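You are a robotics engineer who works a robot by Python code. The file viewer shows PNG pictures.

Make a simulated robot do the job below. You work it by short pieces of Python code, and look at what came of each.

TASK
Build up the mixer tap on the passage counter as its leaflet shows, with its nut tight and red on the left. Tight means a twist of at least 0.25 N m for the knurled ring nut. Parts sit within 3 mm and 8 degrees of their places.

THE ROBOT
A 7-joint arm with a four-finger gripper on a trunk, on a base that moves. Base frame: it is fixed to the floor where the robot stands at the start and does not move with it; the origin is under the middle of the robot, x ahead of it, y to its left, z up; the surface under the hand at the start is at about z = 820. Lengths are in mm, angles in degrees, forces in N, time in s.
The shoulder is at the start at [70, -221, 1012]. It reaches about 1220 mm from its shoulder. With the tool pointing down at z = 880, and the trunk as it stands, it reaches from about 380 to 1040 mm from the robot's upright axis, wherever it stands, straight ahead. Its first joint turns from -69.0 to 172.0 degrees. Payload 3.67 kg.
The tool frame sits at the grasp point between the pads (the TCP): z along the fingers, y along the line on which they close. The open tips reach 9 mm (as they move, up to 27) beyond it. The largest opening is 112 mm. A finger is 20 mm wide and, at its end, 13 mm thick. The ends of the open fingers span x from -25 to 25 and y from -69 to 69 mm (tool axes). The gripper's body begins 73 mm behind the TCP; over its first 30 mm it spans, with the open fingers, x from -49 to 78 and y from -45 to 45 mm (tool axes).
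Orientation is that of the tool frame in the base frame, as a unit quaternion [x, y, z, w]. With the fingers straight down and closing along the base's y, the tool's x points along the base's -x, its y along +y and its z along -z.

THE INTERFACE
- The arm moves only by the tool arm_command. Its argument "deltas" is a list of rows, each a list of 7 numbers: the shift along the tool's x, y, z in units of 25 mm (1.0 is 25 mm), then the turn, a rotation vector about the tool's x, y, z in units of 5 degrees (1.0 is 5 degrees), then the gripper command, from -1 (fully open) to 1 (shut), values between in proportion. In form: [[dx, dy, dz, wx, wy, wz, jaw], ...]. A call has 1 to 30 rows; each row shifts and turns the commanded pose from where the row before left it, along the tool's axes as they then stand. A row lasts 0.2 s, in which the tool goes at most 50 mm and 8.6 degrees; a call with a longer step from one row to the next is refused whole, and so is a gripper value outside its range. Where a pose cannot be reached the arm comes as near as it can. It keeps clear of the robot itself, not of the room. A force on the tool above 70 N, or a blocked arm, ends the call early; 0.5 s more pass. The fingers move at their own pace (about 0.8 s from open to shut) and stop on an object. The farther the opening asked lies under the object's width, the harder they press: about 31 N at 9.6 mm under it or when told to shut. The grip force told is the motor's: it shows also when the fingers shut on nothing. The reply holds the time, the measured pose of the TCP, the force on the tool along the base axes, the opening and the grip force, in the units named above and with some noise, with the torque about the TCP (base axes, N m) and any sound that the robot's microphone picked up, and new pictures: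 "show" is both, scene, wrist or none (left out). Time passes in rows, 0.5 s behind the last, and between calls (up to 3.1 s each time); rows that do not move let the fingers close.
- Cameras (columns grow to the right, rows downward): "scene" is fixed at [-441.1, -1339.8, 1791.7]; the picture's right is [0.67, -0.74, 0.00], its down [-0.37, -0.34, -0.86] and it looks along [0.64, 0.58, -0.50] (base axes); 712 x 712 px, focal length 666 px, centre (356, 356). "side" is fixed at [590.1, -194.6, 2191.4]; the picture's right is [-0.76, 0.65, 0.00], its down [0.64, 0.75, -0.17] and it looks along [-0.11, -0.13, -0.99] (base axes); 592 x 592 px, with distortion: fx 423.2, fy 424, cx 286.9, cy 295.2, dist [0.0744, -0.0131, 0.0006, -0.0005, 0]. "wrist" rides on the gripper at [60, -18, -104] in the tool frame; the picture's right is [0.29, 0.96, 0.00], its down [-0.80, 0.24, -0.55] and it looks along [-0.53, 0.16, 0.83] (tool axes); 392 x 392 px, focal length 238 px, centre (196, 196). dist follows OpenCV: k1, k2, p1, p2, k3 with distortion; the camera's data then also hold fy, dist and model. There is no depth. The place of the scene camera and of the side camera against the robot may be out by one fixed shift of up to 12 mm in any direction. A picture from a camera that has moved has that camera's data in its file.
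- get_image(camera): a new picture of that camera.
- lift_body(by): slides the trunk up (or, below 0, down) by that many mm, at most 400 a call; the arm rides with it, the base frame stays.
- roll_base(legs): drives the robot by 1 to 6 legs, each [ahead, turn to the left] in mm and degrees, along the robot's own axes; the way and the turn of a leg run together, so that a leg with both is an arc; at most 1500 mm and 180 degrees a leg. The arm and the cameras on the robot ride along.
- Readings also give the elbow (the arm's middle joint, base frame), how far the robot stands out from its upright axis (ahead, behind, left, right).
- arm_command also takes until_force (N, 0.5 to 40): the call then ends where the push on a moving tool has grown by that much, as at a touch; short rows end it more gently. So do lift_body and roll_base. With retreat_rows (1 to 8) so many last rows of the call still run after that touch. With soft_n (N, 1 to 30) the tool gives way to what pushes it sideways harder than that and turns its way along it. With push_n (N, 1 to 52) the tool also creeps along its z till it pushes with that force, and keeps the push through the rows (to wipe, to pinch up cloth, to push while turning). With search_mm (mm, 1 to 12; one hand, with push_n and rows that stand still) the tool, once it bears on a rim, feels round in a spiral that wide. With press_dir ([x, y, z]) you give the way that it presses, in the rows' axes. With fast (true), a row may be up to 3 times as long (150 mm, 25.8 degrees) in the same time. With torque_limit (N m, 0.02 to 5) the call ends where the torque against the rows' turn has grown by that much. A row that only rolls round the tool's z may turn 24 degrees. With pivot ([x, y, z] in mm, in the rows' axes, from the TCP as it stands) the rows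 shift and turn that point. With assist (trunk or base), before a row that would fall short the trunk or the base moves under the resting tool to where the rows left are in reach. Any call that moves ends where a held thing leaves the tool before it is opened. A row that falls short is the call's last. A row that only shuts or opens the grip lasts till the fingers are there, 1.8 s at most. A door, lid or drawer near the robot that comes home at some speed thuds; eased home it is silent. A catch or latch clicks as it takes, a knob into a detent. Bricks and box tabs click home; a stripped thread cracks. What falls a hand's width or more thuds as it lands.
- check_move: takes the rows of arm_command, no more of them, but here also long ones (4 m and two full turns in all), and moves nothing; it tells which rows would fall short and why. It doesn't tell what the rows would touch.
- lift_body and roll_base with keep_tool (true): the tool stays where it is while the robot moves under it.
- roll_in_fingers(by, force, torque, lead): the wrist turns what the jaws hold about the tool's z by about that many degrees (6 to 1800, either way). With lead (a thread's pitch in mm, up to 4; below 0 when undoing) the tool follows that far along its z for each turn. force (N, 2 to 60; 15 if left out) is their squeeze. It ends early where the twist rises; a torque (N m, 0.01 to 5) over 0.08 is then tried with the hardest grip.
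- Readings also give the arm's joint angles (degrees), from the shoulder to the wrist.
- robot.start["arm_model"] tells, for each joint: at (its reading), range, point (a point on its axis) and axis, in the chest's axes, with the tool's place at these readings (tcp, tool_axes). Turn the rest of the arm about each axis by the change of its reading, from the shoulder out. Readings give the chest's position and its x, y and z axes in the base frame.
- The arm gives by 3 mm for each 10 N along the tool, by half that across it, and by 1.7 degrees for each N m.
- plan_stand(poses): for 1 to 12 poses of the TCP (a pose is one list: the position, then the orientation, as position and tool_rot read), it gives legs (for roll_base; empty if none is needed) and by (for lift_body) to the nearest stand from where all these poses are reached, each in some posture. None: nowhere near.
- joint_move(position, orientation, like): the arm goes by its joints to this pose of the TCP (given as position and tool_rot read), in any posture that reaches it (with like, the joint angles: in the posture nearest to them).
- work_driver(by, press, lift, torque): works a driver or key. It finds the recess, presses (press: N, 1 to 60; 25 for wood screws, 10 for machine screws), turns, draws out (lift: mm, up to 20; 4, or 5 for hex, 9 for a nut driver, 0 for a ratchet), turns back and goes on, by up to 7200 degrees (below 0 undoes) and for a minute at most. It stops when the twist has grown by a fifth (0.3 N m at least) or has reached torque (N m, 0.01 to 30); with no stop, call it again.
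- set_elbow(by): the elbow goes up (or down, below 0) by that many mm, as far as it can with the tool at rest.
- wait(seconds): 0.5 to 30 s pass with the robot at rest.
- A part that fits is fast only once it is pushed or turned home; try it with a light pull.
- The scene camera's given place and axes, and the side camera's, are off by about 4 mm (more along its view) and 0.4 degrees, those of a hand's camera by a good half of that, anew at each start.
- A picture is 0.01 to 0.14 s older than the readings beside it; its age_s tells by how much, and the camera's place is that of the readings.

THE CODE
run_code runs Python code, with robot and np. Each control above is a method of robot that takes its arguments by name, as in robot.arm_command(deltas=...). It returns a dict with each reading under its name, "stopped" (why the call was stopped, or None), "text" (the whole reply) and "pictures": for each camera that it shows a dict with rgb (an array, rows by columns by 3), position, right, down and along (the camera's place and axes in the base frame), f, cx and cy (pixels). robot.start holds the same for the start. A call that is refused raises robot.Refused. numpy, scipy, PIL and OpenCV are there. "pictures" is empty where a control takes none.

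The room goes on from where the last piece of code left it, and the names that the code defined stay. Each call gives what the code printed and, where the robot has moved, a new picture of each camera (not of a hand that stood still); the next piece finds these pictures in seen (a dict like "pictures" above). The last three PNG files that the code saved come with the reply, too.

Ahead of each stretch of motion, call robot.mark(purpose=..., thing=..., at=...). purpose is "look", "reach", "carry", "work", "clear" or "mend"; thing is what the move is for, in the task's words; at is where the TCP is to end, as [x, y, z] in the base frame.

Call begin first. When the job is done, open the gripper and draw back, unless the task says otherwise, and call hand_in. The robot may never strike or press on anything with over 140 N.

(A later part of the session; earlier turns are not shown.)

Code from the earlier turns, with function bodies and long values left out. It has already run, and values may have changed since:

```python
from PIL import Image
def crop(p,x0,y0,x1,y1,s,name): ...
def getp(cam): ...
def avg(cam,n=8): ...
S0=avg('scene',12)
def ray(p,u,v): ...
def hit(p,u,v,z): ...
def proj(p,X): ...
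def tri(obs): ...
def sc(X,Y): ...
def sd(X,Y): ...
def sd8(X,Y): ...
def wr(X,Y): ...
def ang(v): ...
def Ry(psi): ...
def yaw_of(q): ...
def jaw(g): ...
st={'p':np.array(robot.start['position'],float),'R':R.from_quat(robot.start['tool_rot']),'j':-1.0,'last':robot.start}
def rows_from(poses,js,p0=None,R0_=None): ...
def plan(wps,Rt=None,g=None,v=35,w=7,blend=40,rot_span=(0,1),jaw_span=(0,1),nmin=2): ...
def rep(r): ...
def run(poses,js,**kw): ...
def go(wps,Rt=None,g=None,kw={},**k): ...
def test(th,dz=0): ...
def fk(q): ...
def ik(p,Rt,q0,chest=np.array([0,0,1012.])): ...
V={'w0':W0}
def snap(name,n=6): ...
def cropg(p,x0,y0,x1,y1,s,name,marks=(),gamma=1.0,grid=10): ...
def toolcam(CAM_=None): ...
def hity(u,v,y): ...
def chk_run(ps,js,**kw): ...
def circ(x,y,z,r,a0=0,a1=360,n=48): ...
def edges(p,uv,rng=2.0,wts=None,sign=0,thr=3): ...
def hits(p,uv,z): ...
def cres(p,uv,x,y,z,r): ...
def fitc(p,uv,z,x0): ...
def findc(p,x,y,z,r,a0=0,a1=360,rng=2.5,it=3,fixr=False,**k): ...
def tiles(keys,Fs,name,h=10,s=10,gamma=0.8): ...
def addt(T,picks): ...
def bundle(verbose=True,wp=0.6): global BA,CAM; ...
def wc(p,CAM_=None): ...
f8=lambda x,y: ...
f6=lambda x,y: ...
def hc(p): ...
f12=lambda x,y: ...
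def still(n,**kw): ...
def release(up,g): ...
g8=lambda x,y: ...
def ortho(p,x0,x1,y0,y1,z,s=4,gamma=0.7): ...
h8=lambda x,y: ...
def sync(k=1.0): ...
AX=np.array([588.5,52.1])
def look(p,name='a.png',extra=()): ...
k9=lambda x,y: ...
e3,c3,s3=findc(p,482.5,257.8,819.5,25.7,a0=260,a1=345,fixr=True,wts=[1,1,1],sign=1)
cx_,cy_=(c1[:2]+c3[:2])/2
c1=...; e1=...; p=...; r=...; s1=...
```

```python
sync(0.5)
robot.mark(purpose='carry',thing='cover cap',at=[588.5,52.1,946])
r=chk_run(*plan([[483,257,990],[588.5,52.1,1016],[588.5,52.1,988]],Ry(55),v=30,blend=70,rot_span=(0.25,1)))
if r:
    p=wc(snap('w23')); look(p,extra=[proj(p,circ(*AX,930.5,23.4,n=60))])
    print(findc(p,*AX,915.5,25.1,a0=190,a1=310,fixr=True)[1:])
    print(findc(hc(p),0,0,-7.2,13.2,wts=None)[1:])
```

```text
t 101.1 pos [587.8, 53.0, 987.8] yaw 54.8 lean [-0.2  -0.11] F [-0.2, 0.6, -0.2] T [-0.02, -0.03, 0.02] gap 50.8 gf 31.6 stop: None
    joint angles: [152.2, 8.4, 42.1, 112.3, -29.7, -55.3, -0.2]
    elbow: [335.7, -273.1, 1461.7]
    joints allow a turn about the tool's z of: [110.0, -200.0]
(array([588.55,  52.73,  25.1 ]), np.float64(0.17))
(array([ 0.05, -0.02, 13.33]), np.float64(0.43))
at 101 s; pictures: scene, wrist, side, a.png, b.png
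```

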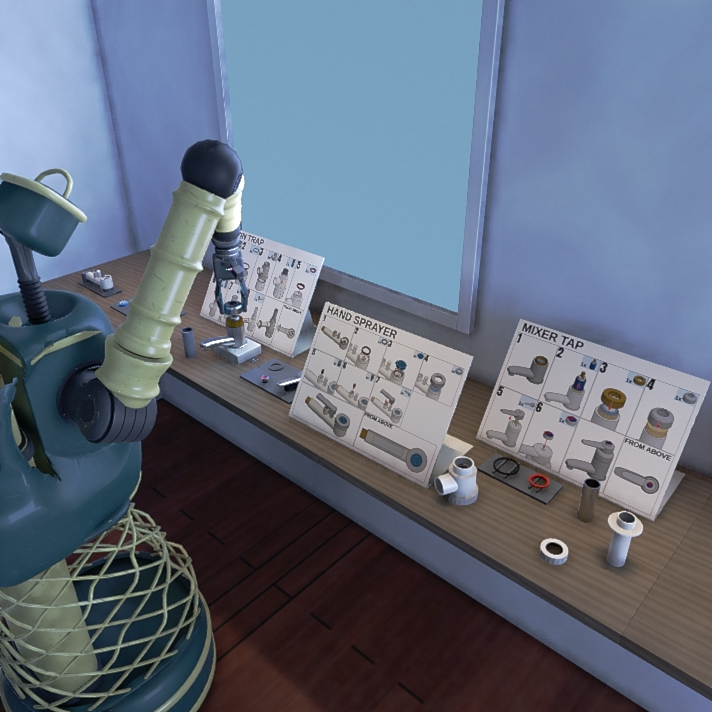

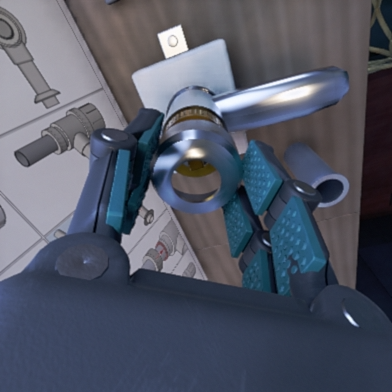

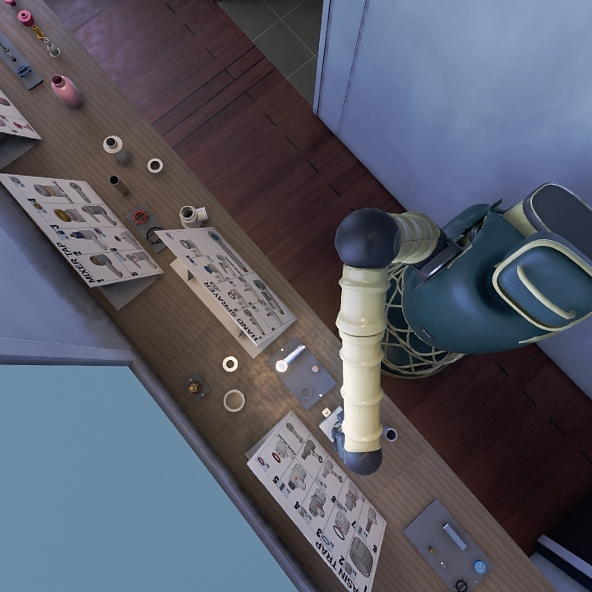

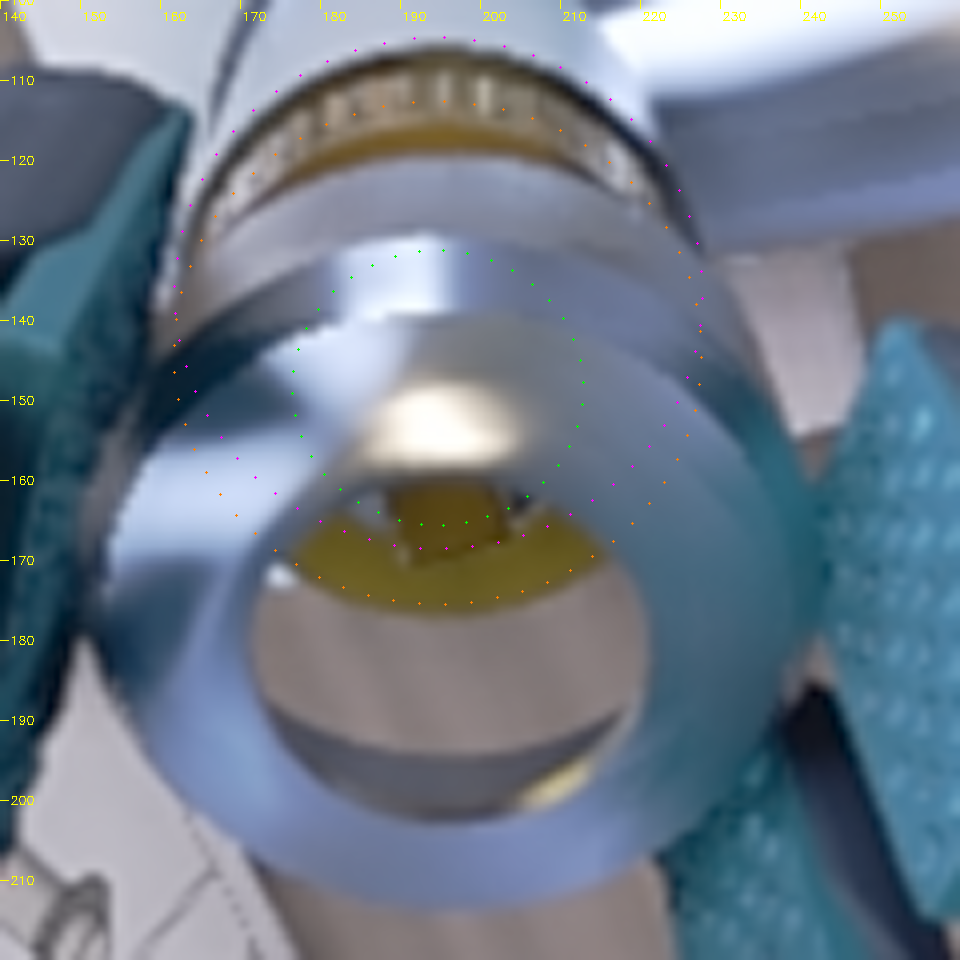

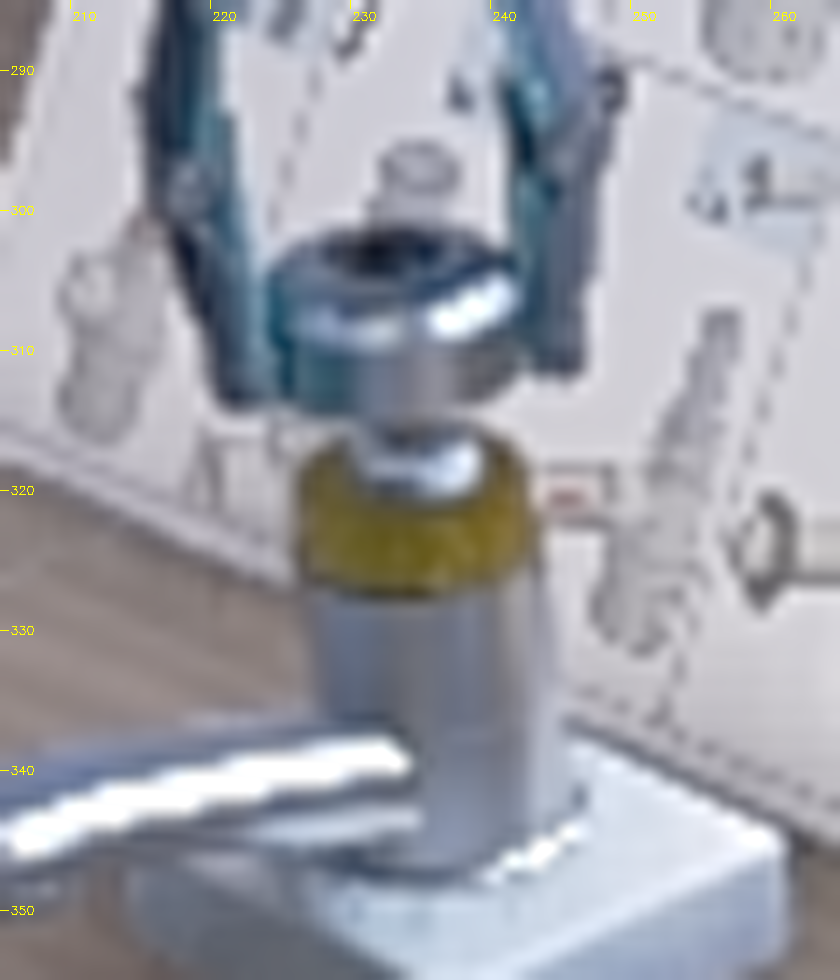

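```python
sync(0.8)
ps=[(np.r_[588.6,52.6,z],Ry(55)) for z in np.r_[np.arange(984,965,-4.5),np.arange(963.5,941,-2.2)]]
r=run(ps,[st['j']]*len(ps),until_force=5)
p=wc(snap('w24')); look(p)
```

```text
t 104.7 pos [589.5, 53.5, 946.5] yaw 55.0 lean [0.1  0.05] F [-2.2, 3.1, -0.7] T [-0.08, -0.08, 0.02] gap 50.8 gf 30.8 stop: stopped in row 16: the force on the tool changed by as much as was asked; the commanded pose now lies on the row's line, as far along as the tool got
    joint angles: [150.3, 6.7, 40.5, 114.0, -31.2, -50.4, 0.5]
    elbow: [350.9, -259.8, 1450.4]
    joints allow a turn about the tool's z of: [110.0, -200.0]
    heard: snap
    stopped in row 16: the force on the tool changed by as much as was asked; the commanded pose now lies on the row's line, as far along as the tool got
at 105 s; pictures: scene, wrist, side, a.png, b.png
```

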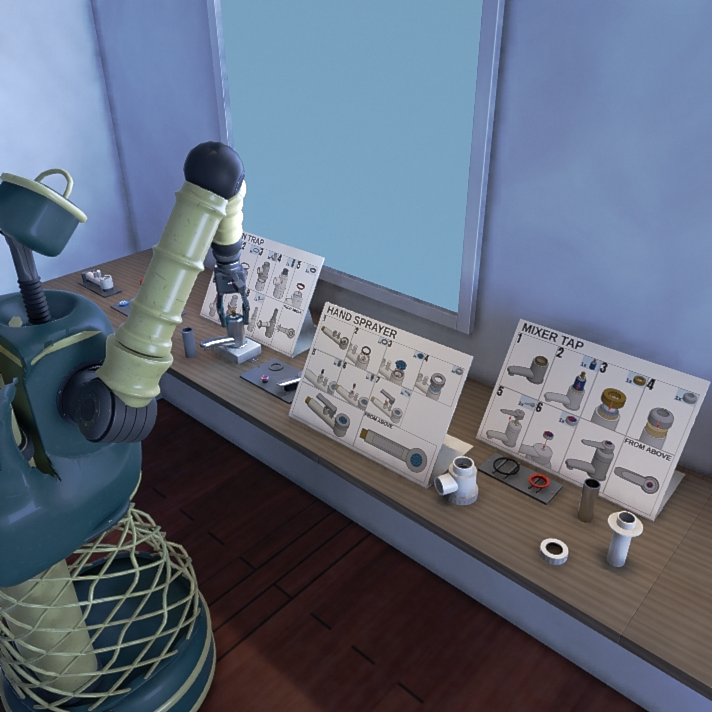

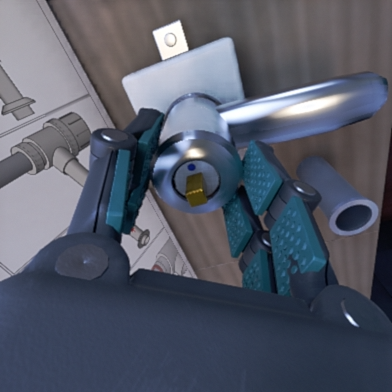

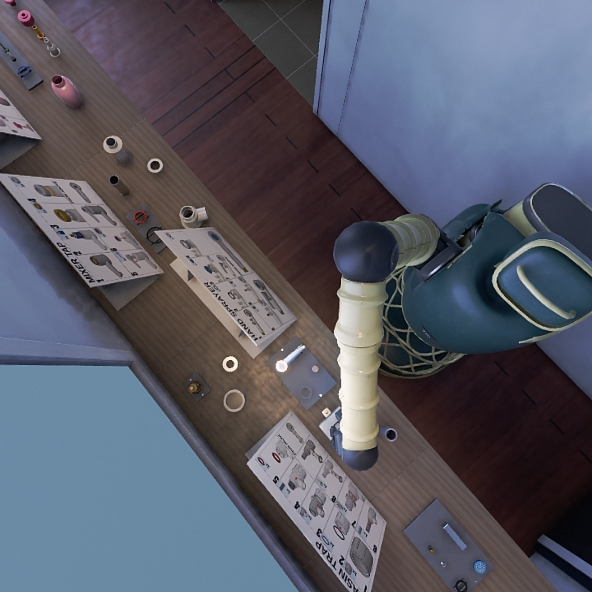

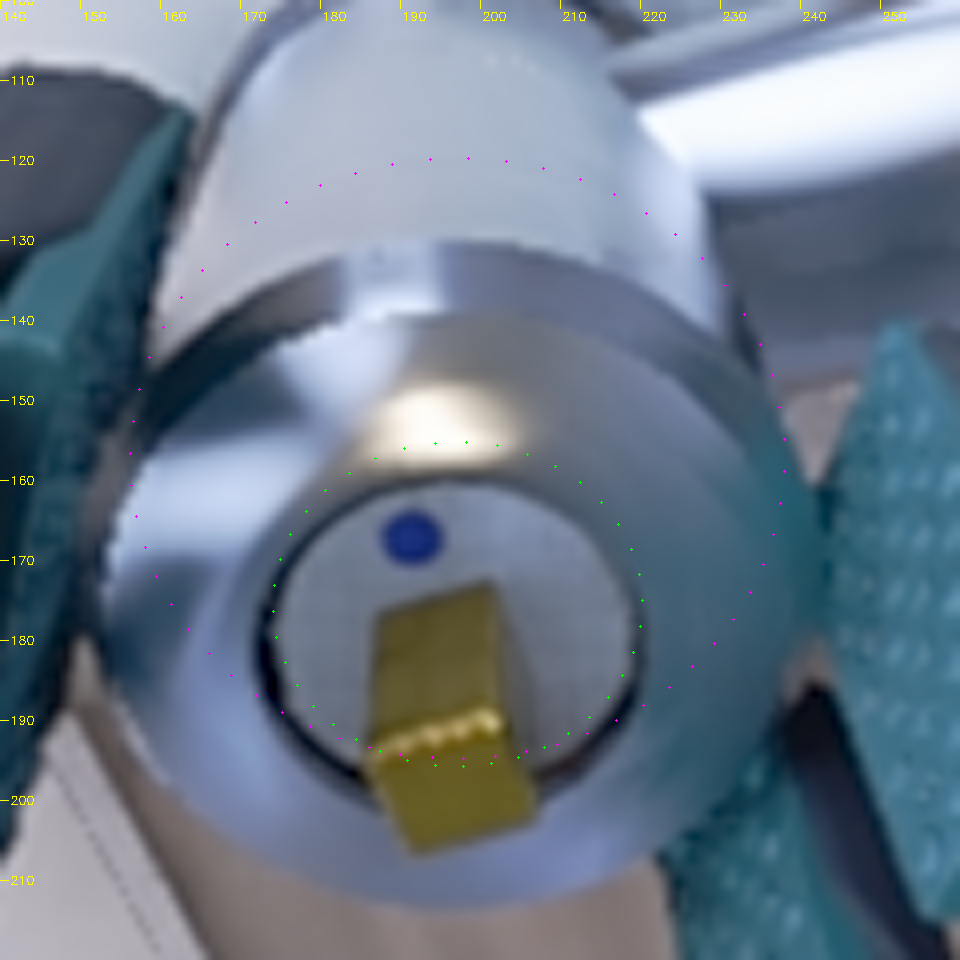

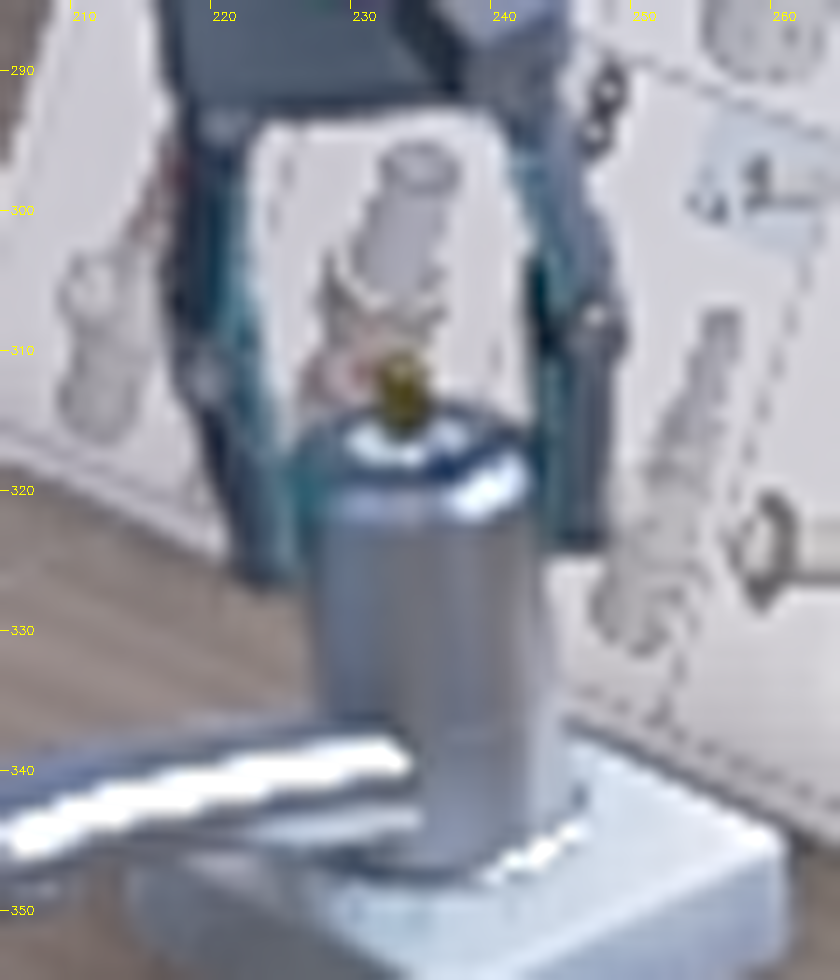

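```python
robot.mark(purpose='work',thing='cover cap',at=[589,53,946])
j=st['j']
r=robot.arm_command(deltas=[[0,0,1.5/25,0,0,0,j]]*2+[[0,0,0,0,0,0,j]]*2); rep(r)
r=robot.arm_command(deltas=[[0,0,-3/25,0,0,0,j],[0,0,-0.9/25,0,0,0,j]]+[[0,0,0,0,0,0,j]]*3); rep(r); sync()
p=wc(snap('w25')); look(p)
```

```text
t 105.6 pos [589.4, 53.5, 946.4] yaw 55.0 lean [0.2  0.11] F [2.7, 2.9, 4.6] T [-0.07, -0.11, -0.01] gap 50.8 gf 30.4 stop: None
    mean force: [1.14, 2.12, 5.25]
    joint angles: [150.4, 6.7, 40.4, 114.1, -31.2, -50.3, 0.5]
    elbow: [350.9, -259.8, 1450.4]
    joints allow a turn about the tool's z of: [110.0, -200.0]
t 106.7 pos [589.4, 53.4, 946.5] yaw 55.0 lean [0.2  0.11] F [0.7, 4.4, -2.7] T [-0.32, -0.42, 0.0] gap 50.8 gf 31.1 stop: None
    mean force: [1.45, 3.58, -1.82]
    joint angles: [150.4, 6.7, 40.4, 114.1, -31.1, -50.2, 0.5]
    elbow: [354.1, -261.0, 1451.5]
    joints allow a turn about the tool's z of: [110.0, -200.0]
at 107 s; pictures: scene, wrist, side, a.png, b.png
```

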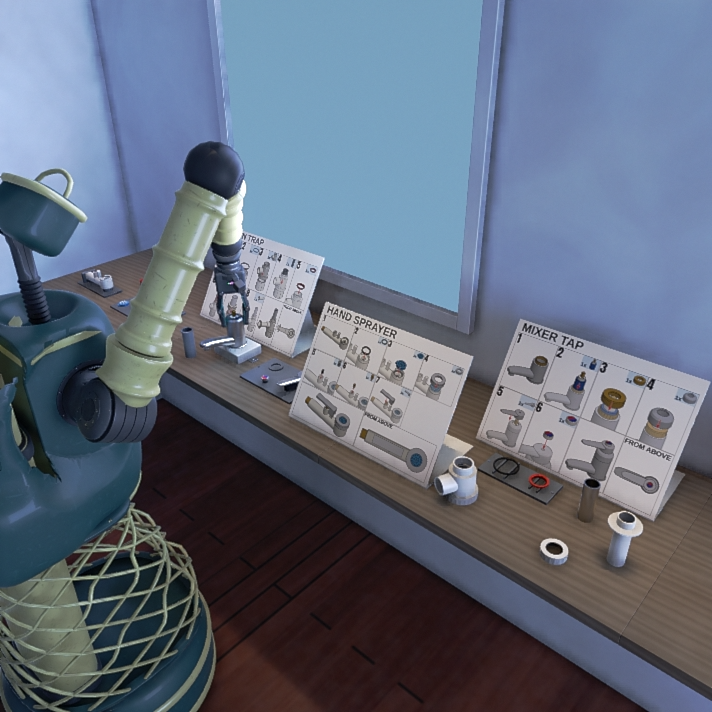

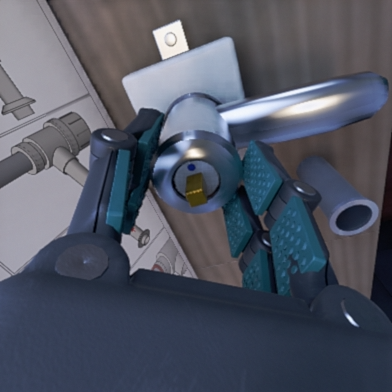

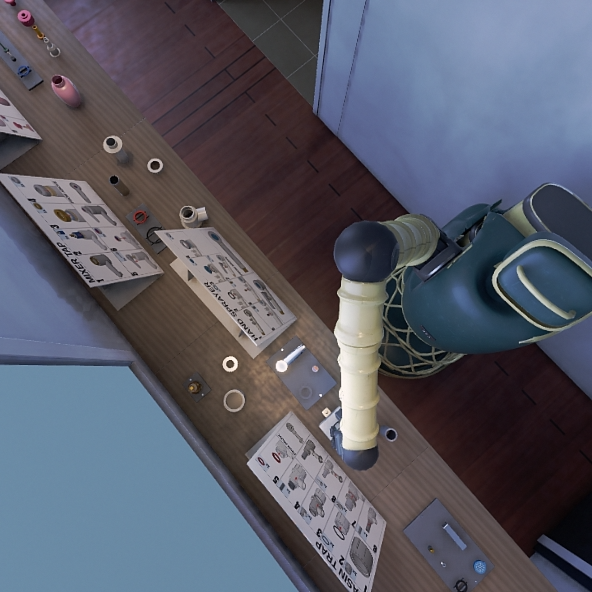

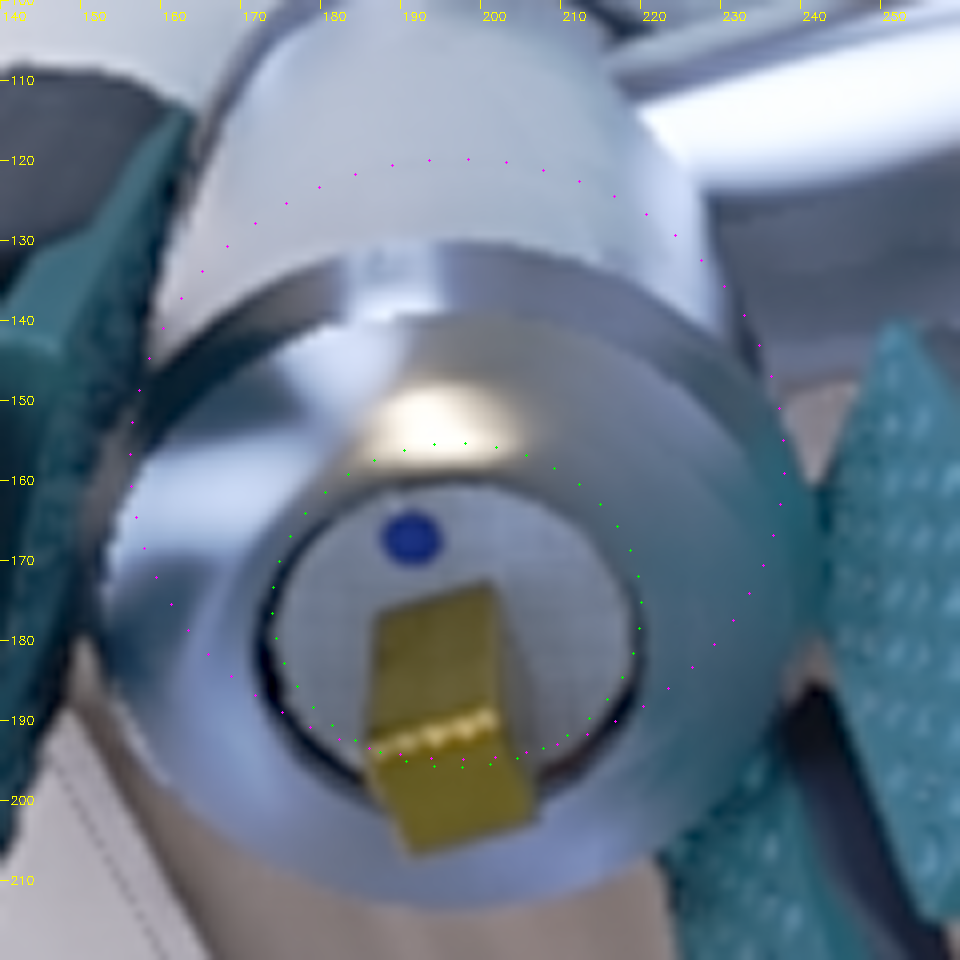

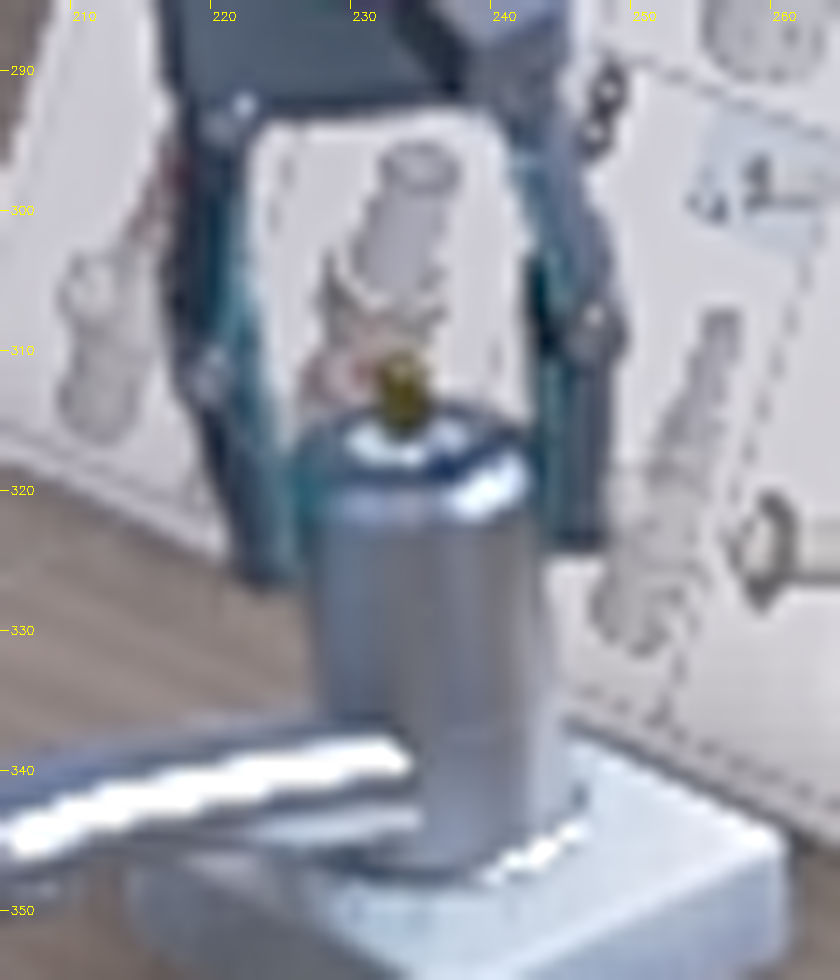

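```python
a=BA[0]['w0']; b=BA[0]['w5']
print('leaflet corner',tri([(a,230+112/7,592/7),(S0,326,302)]),tri([(a,230+112/7,592/7),(seen['side'],248,359)]))
robot.mark(purpose='clear',thing='cover cap',at=[589,53,1000])
r=run([(st['p']+[0,0,-0.6],st['R'])]*1,[jaw(64)]); sync()
robot.mark(purpose='reach',thing='lever',at=[604,-213,860])
r=chk_run(*plan([[589,52.5,1010],[603,-195,1000],[604.2,-212.9,915]],Ry(3),g=52,v=30,blend=45,rot_span=(0.1,0.8),jaw_span=(0.3,0.8)))
if r:
    p=wc(snap('w26')); cropg(p,130,0,290,190,6,'a.png',gamma=0.8)
    D=avg('side',4); cropg(D,220,300,340,420,8,'b.png',gamma=0.8)
    Image.fromarray(ortho(p,490,640,-260,-165,848,7)).save('c.png')
```

```text
leaflet corner (array([ 618.8, -289.6, 1081.1]), [0.6, 0.6]) (array([ 637.2, -281. , 1038.2]), [15.0, 15.0])
t 108.2 pos [589.4, 51.3, 948.5] yaw 55.0 lean [0.3  0.16] F [-1.1, -0.4, 0.1] T [-0.02, -0.04, 0.0] gap 63.4 gf 0.1 stop: None
    joint angles: [150.5, 6.8, 40.4, 114.2, -31.2, -50.3, 0.5]
    elbow: [351.2, -260.6, 1449.6]
    joints allow a turn about the tool's z of: [110.0, -200.0]
t 111.7 pos [604.6, -211.9, 914.9] yaw 2.7 lean [-0.57 -0.01] F [-0.4, -0.1, -0.9] T [0.01, -0.01, 0.01] gap 50.5 gf 0.0 stop: None
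    joint angles: [158.6, 15.6, 11.6, 122.0, -27.8, -43.1, 23.9]
    elbow: [285.4, -354.0, 1466.3]
    joints allow a turn about the tool's z of: [130.0, -230.0]
at 112 s; pictures: scene, wrist, side, a.png, b.png, c.png
```

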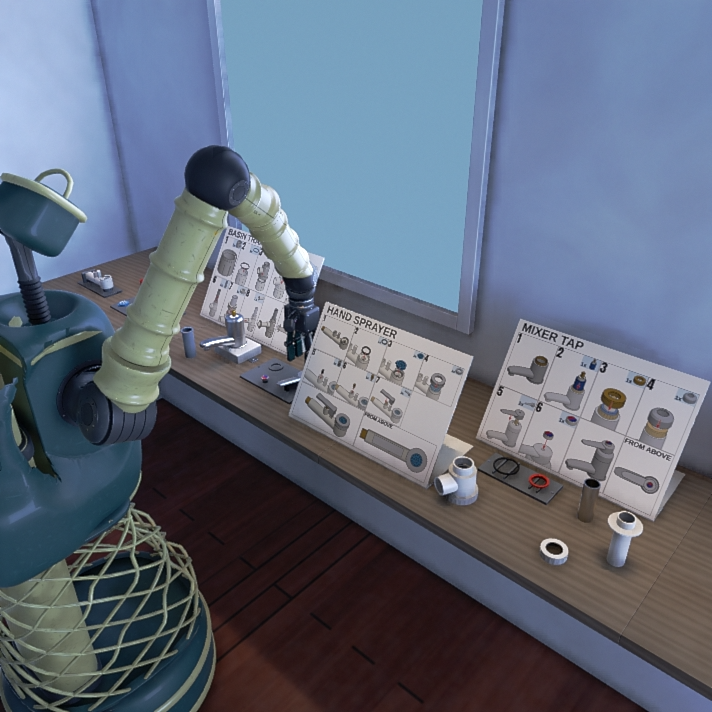

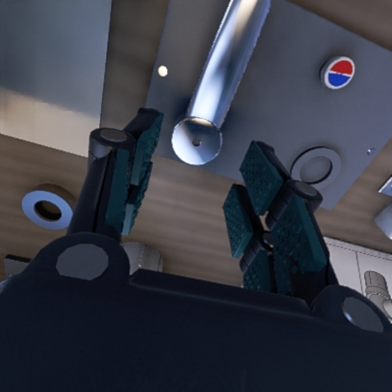

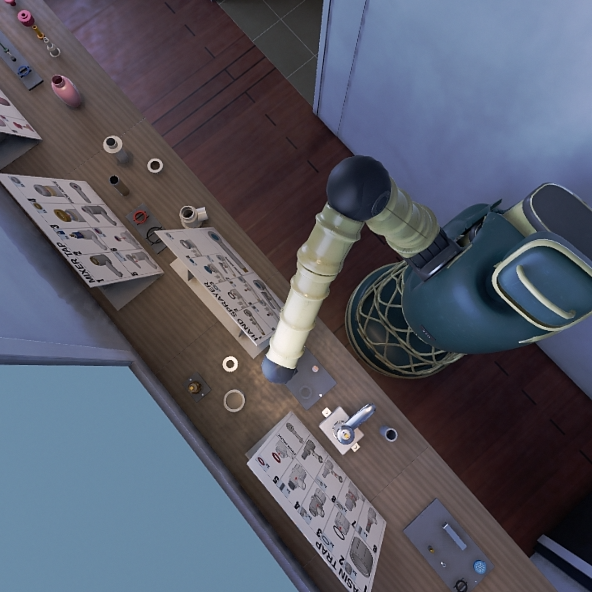

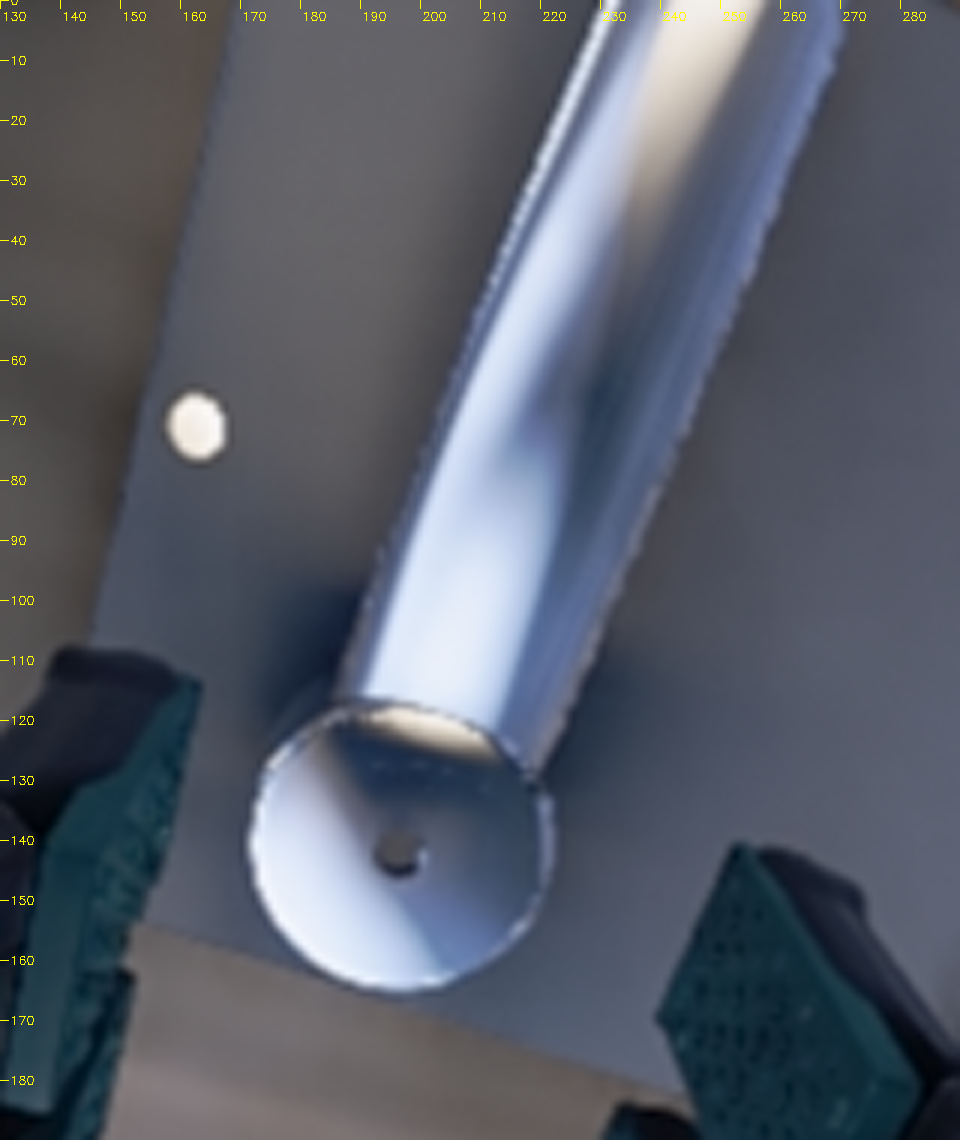

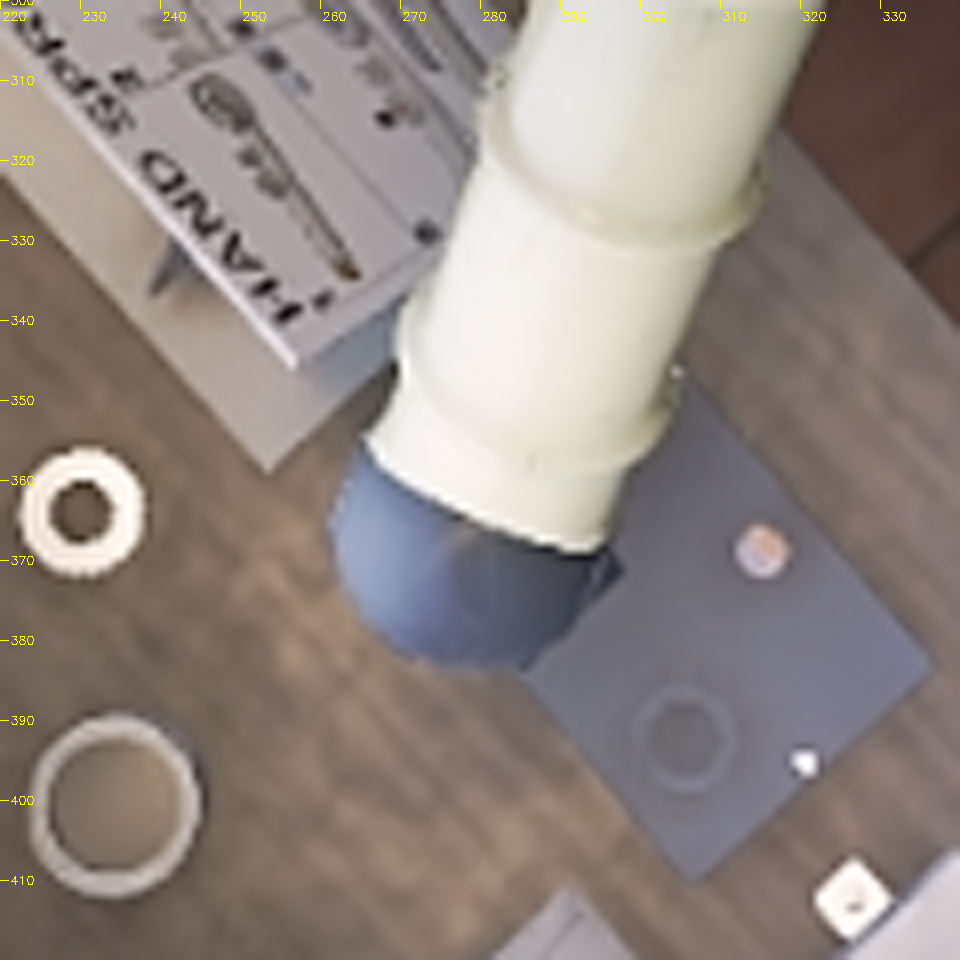

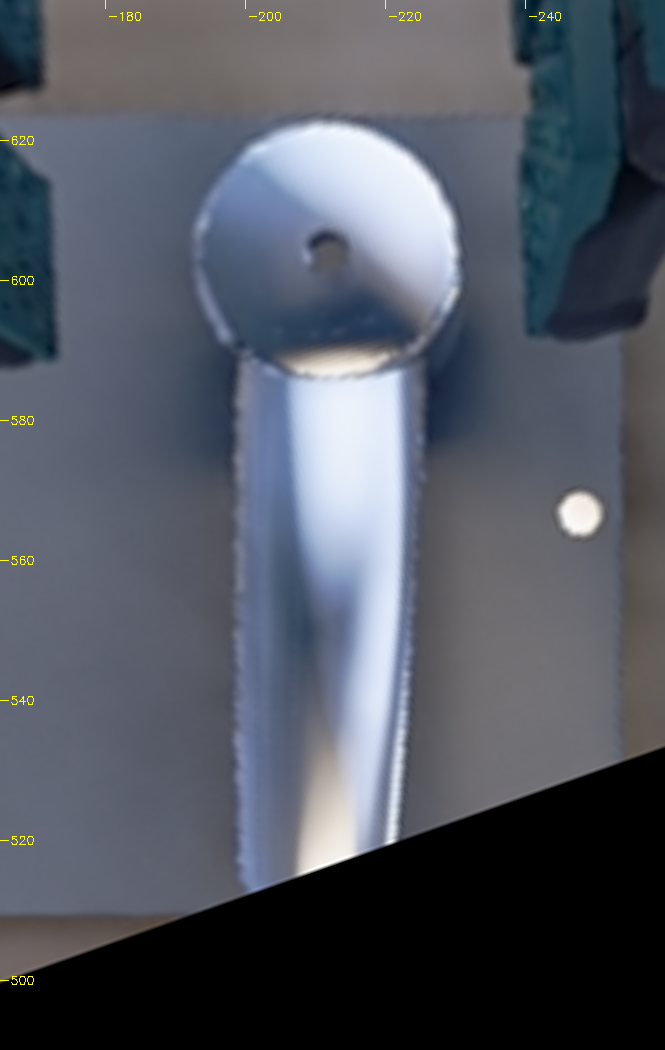

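```python
print(tri([(p,130+398/6,855/6),(BA[0]['w5'],472/7,50+994/7),(BA[0]['w0'],230+262/7,468/7)]))
e1,c1,s1=findc(p,604.3,-211.8,847,19,a0=-110,a1=110,wts=[1,1,1],sign=-1); print(c1,s1)
sync(0.8)
r=run(*plan([[c1[0],c1[1],859.5]],Ry(1.5),g=49,v=6),until_force=5)
p=wc(snap('w27',3))
e1,c1,s1=findc(p,c1[0],c1[1],847,19,a0=-110,a1=110,wts=[1,1,1],sign=-1); print(c1,s1)
if not r['stopped'] and s1<0.7 and np.hypot(c1[0]-r['position'][0],c1[1]-r['position'][1])<2.0:
    r=run([(st['p'],st['R'])]*2,[jaw(37),jaw(22)])
    p=snap('w28'); p=hc(p)
    e1,c1,s1=findc(p,0,0,847-r['position'][2],19,a0=-70,a1=70,wts=[1,1,1],sign=-1); print(c1,s1)
cropg(p,140,100,260,220,8,'a.png',[e1],gamma=0.7)
```

```text
(array([ 604.2, -212.4,  847.2]), [0.7, 0.2, 0.6])
[ 603.69 -211.27   19.04] 0.26
t 114.8 pos [603.2, -209.7, 857.7] yaw 1.9 lean [0.23 0.  ] F [-0.2, 0.3, -0.5] T [-0.04, -0.01, -0.01] gap 50.5 gf 0.1 stop: None
    joint angles: [154.0, 13.7, 10.2, 123.9, -30.0, -35.3, 26.7]
    elbow: [328.2, -337.7, 1452.3]
    joints allow a turn about the tool's z of: [140.0, -230.0]
[ 603.71 -211.6    18.24] 0.2
t 115.8 pos [603.4, -211.3, 859.2] yaw 1.9 lean [0.34 0.01] F [1.9, -2.4, 1.8] T [-0.02, 0.0, -0.03] gap 37.1 gf 30.1 stop: None
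    mean force: [0.99, -1.06, 0.43]
    joint angles: [154.1, 13.7, 10.2, 123.9, -30.0, -35.4, 26.7]
    elbow: [320.8, -339.4, 1452.4]
    joints allow a turn about the tool's z of: [140.0, -230.0]
[ 0.68  0.19 18.29] 0.14
at 116 s; pictures: scene, wrist, side, a.png
```

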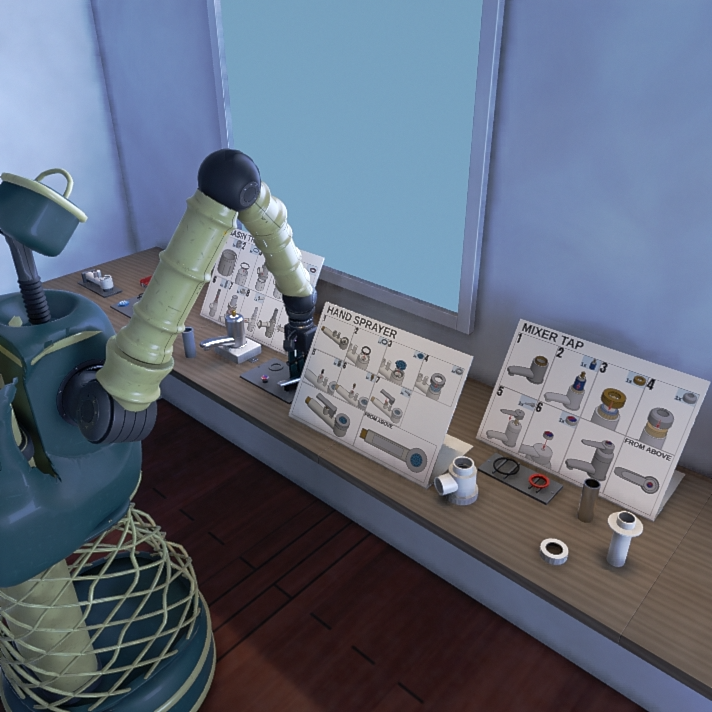

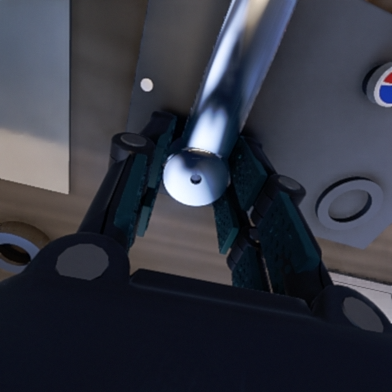

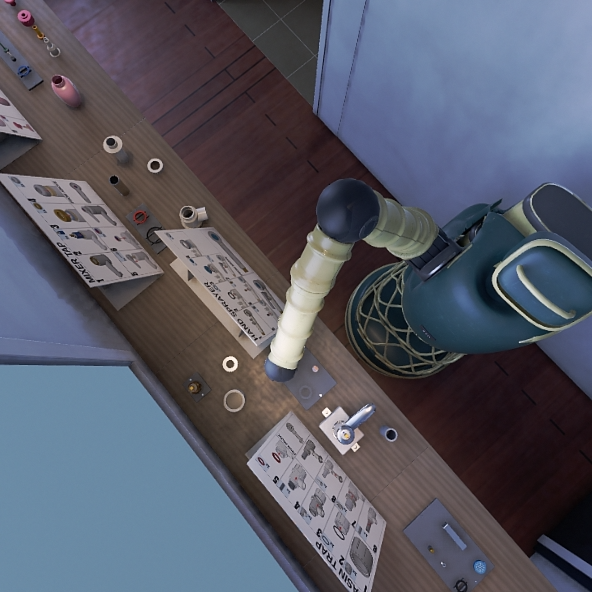

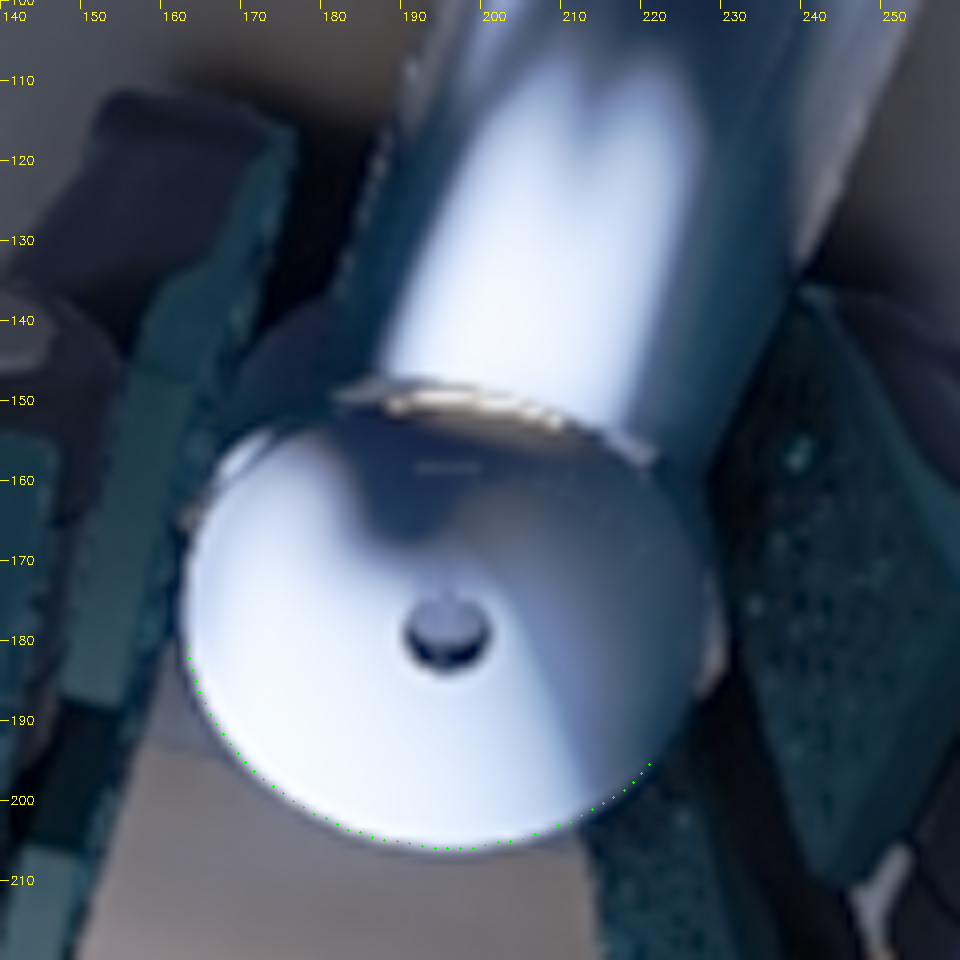

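```python
sync(0.6)
robot.mark(purpose='carry',thing='lever',at=[589,52.7,974])
r=chk_run(*plan([[603.4,-208,1005],[589,52.7,1022],[589,52.7,997]],Ry(1.7),v=28,blend=80))
if r:
    p=wc(snap('w29'))
    cropg(p,130,0,330,220,5,'a.png',gamma=0.7)
    S=avg('scene',6); cropg(S,195,280,265,355,13,'b.png',gamma=0.7)
    Image.fromarray(np.hstack([ortho(hc(V[k]),-90,30,-35,35,-11.5,8) for k in ['w28','w29']])).save('c.png')
```

```text
t 119.8 pos [588.2, 51.9, 997.1] yaw 1.8 lean [0.11 0.  ] F [-0.8, 0.1, -0.4] T [-0.01, 0.01, 0.01] gap 37.1 gf 29.9 stop: None
    joint angles: [160.3, -1.2, 32.6, 111.9, -12.2, -51.3, 37.2]
    elbow: [273.2, -192.3, 1492.4]
    joints allow a turn about the tool's z of: [50.0, -250.0]
at 120 s; pictures: scene, wrist, side, a.png, b.png, c.png
```

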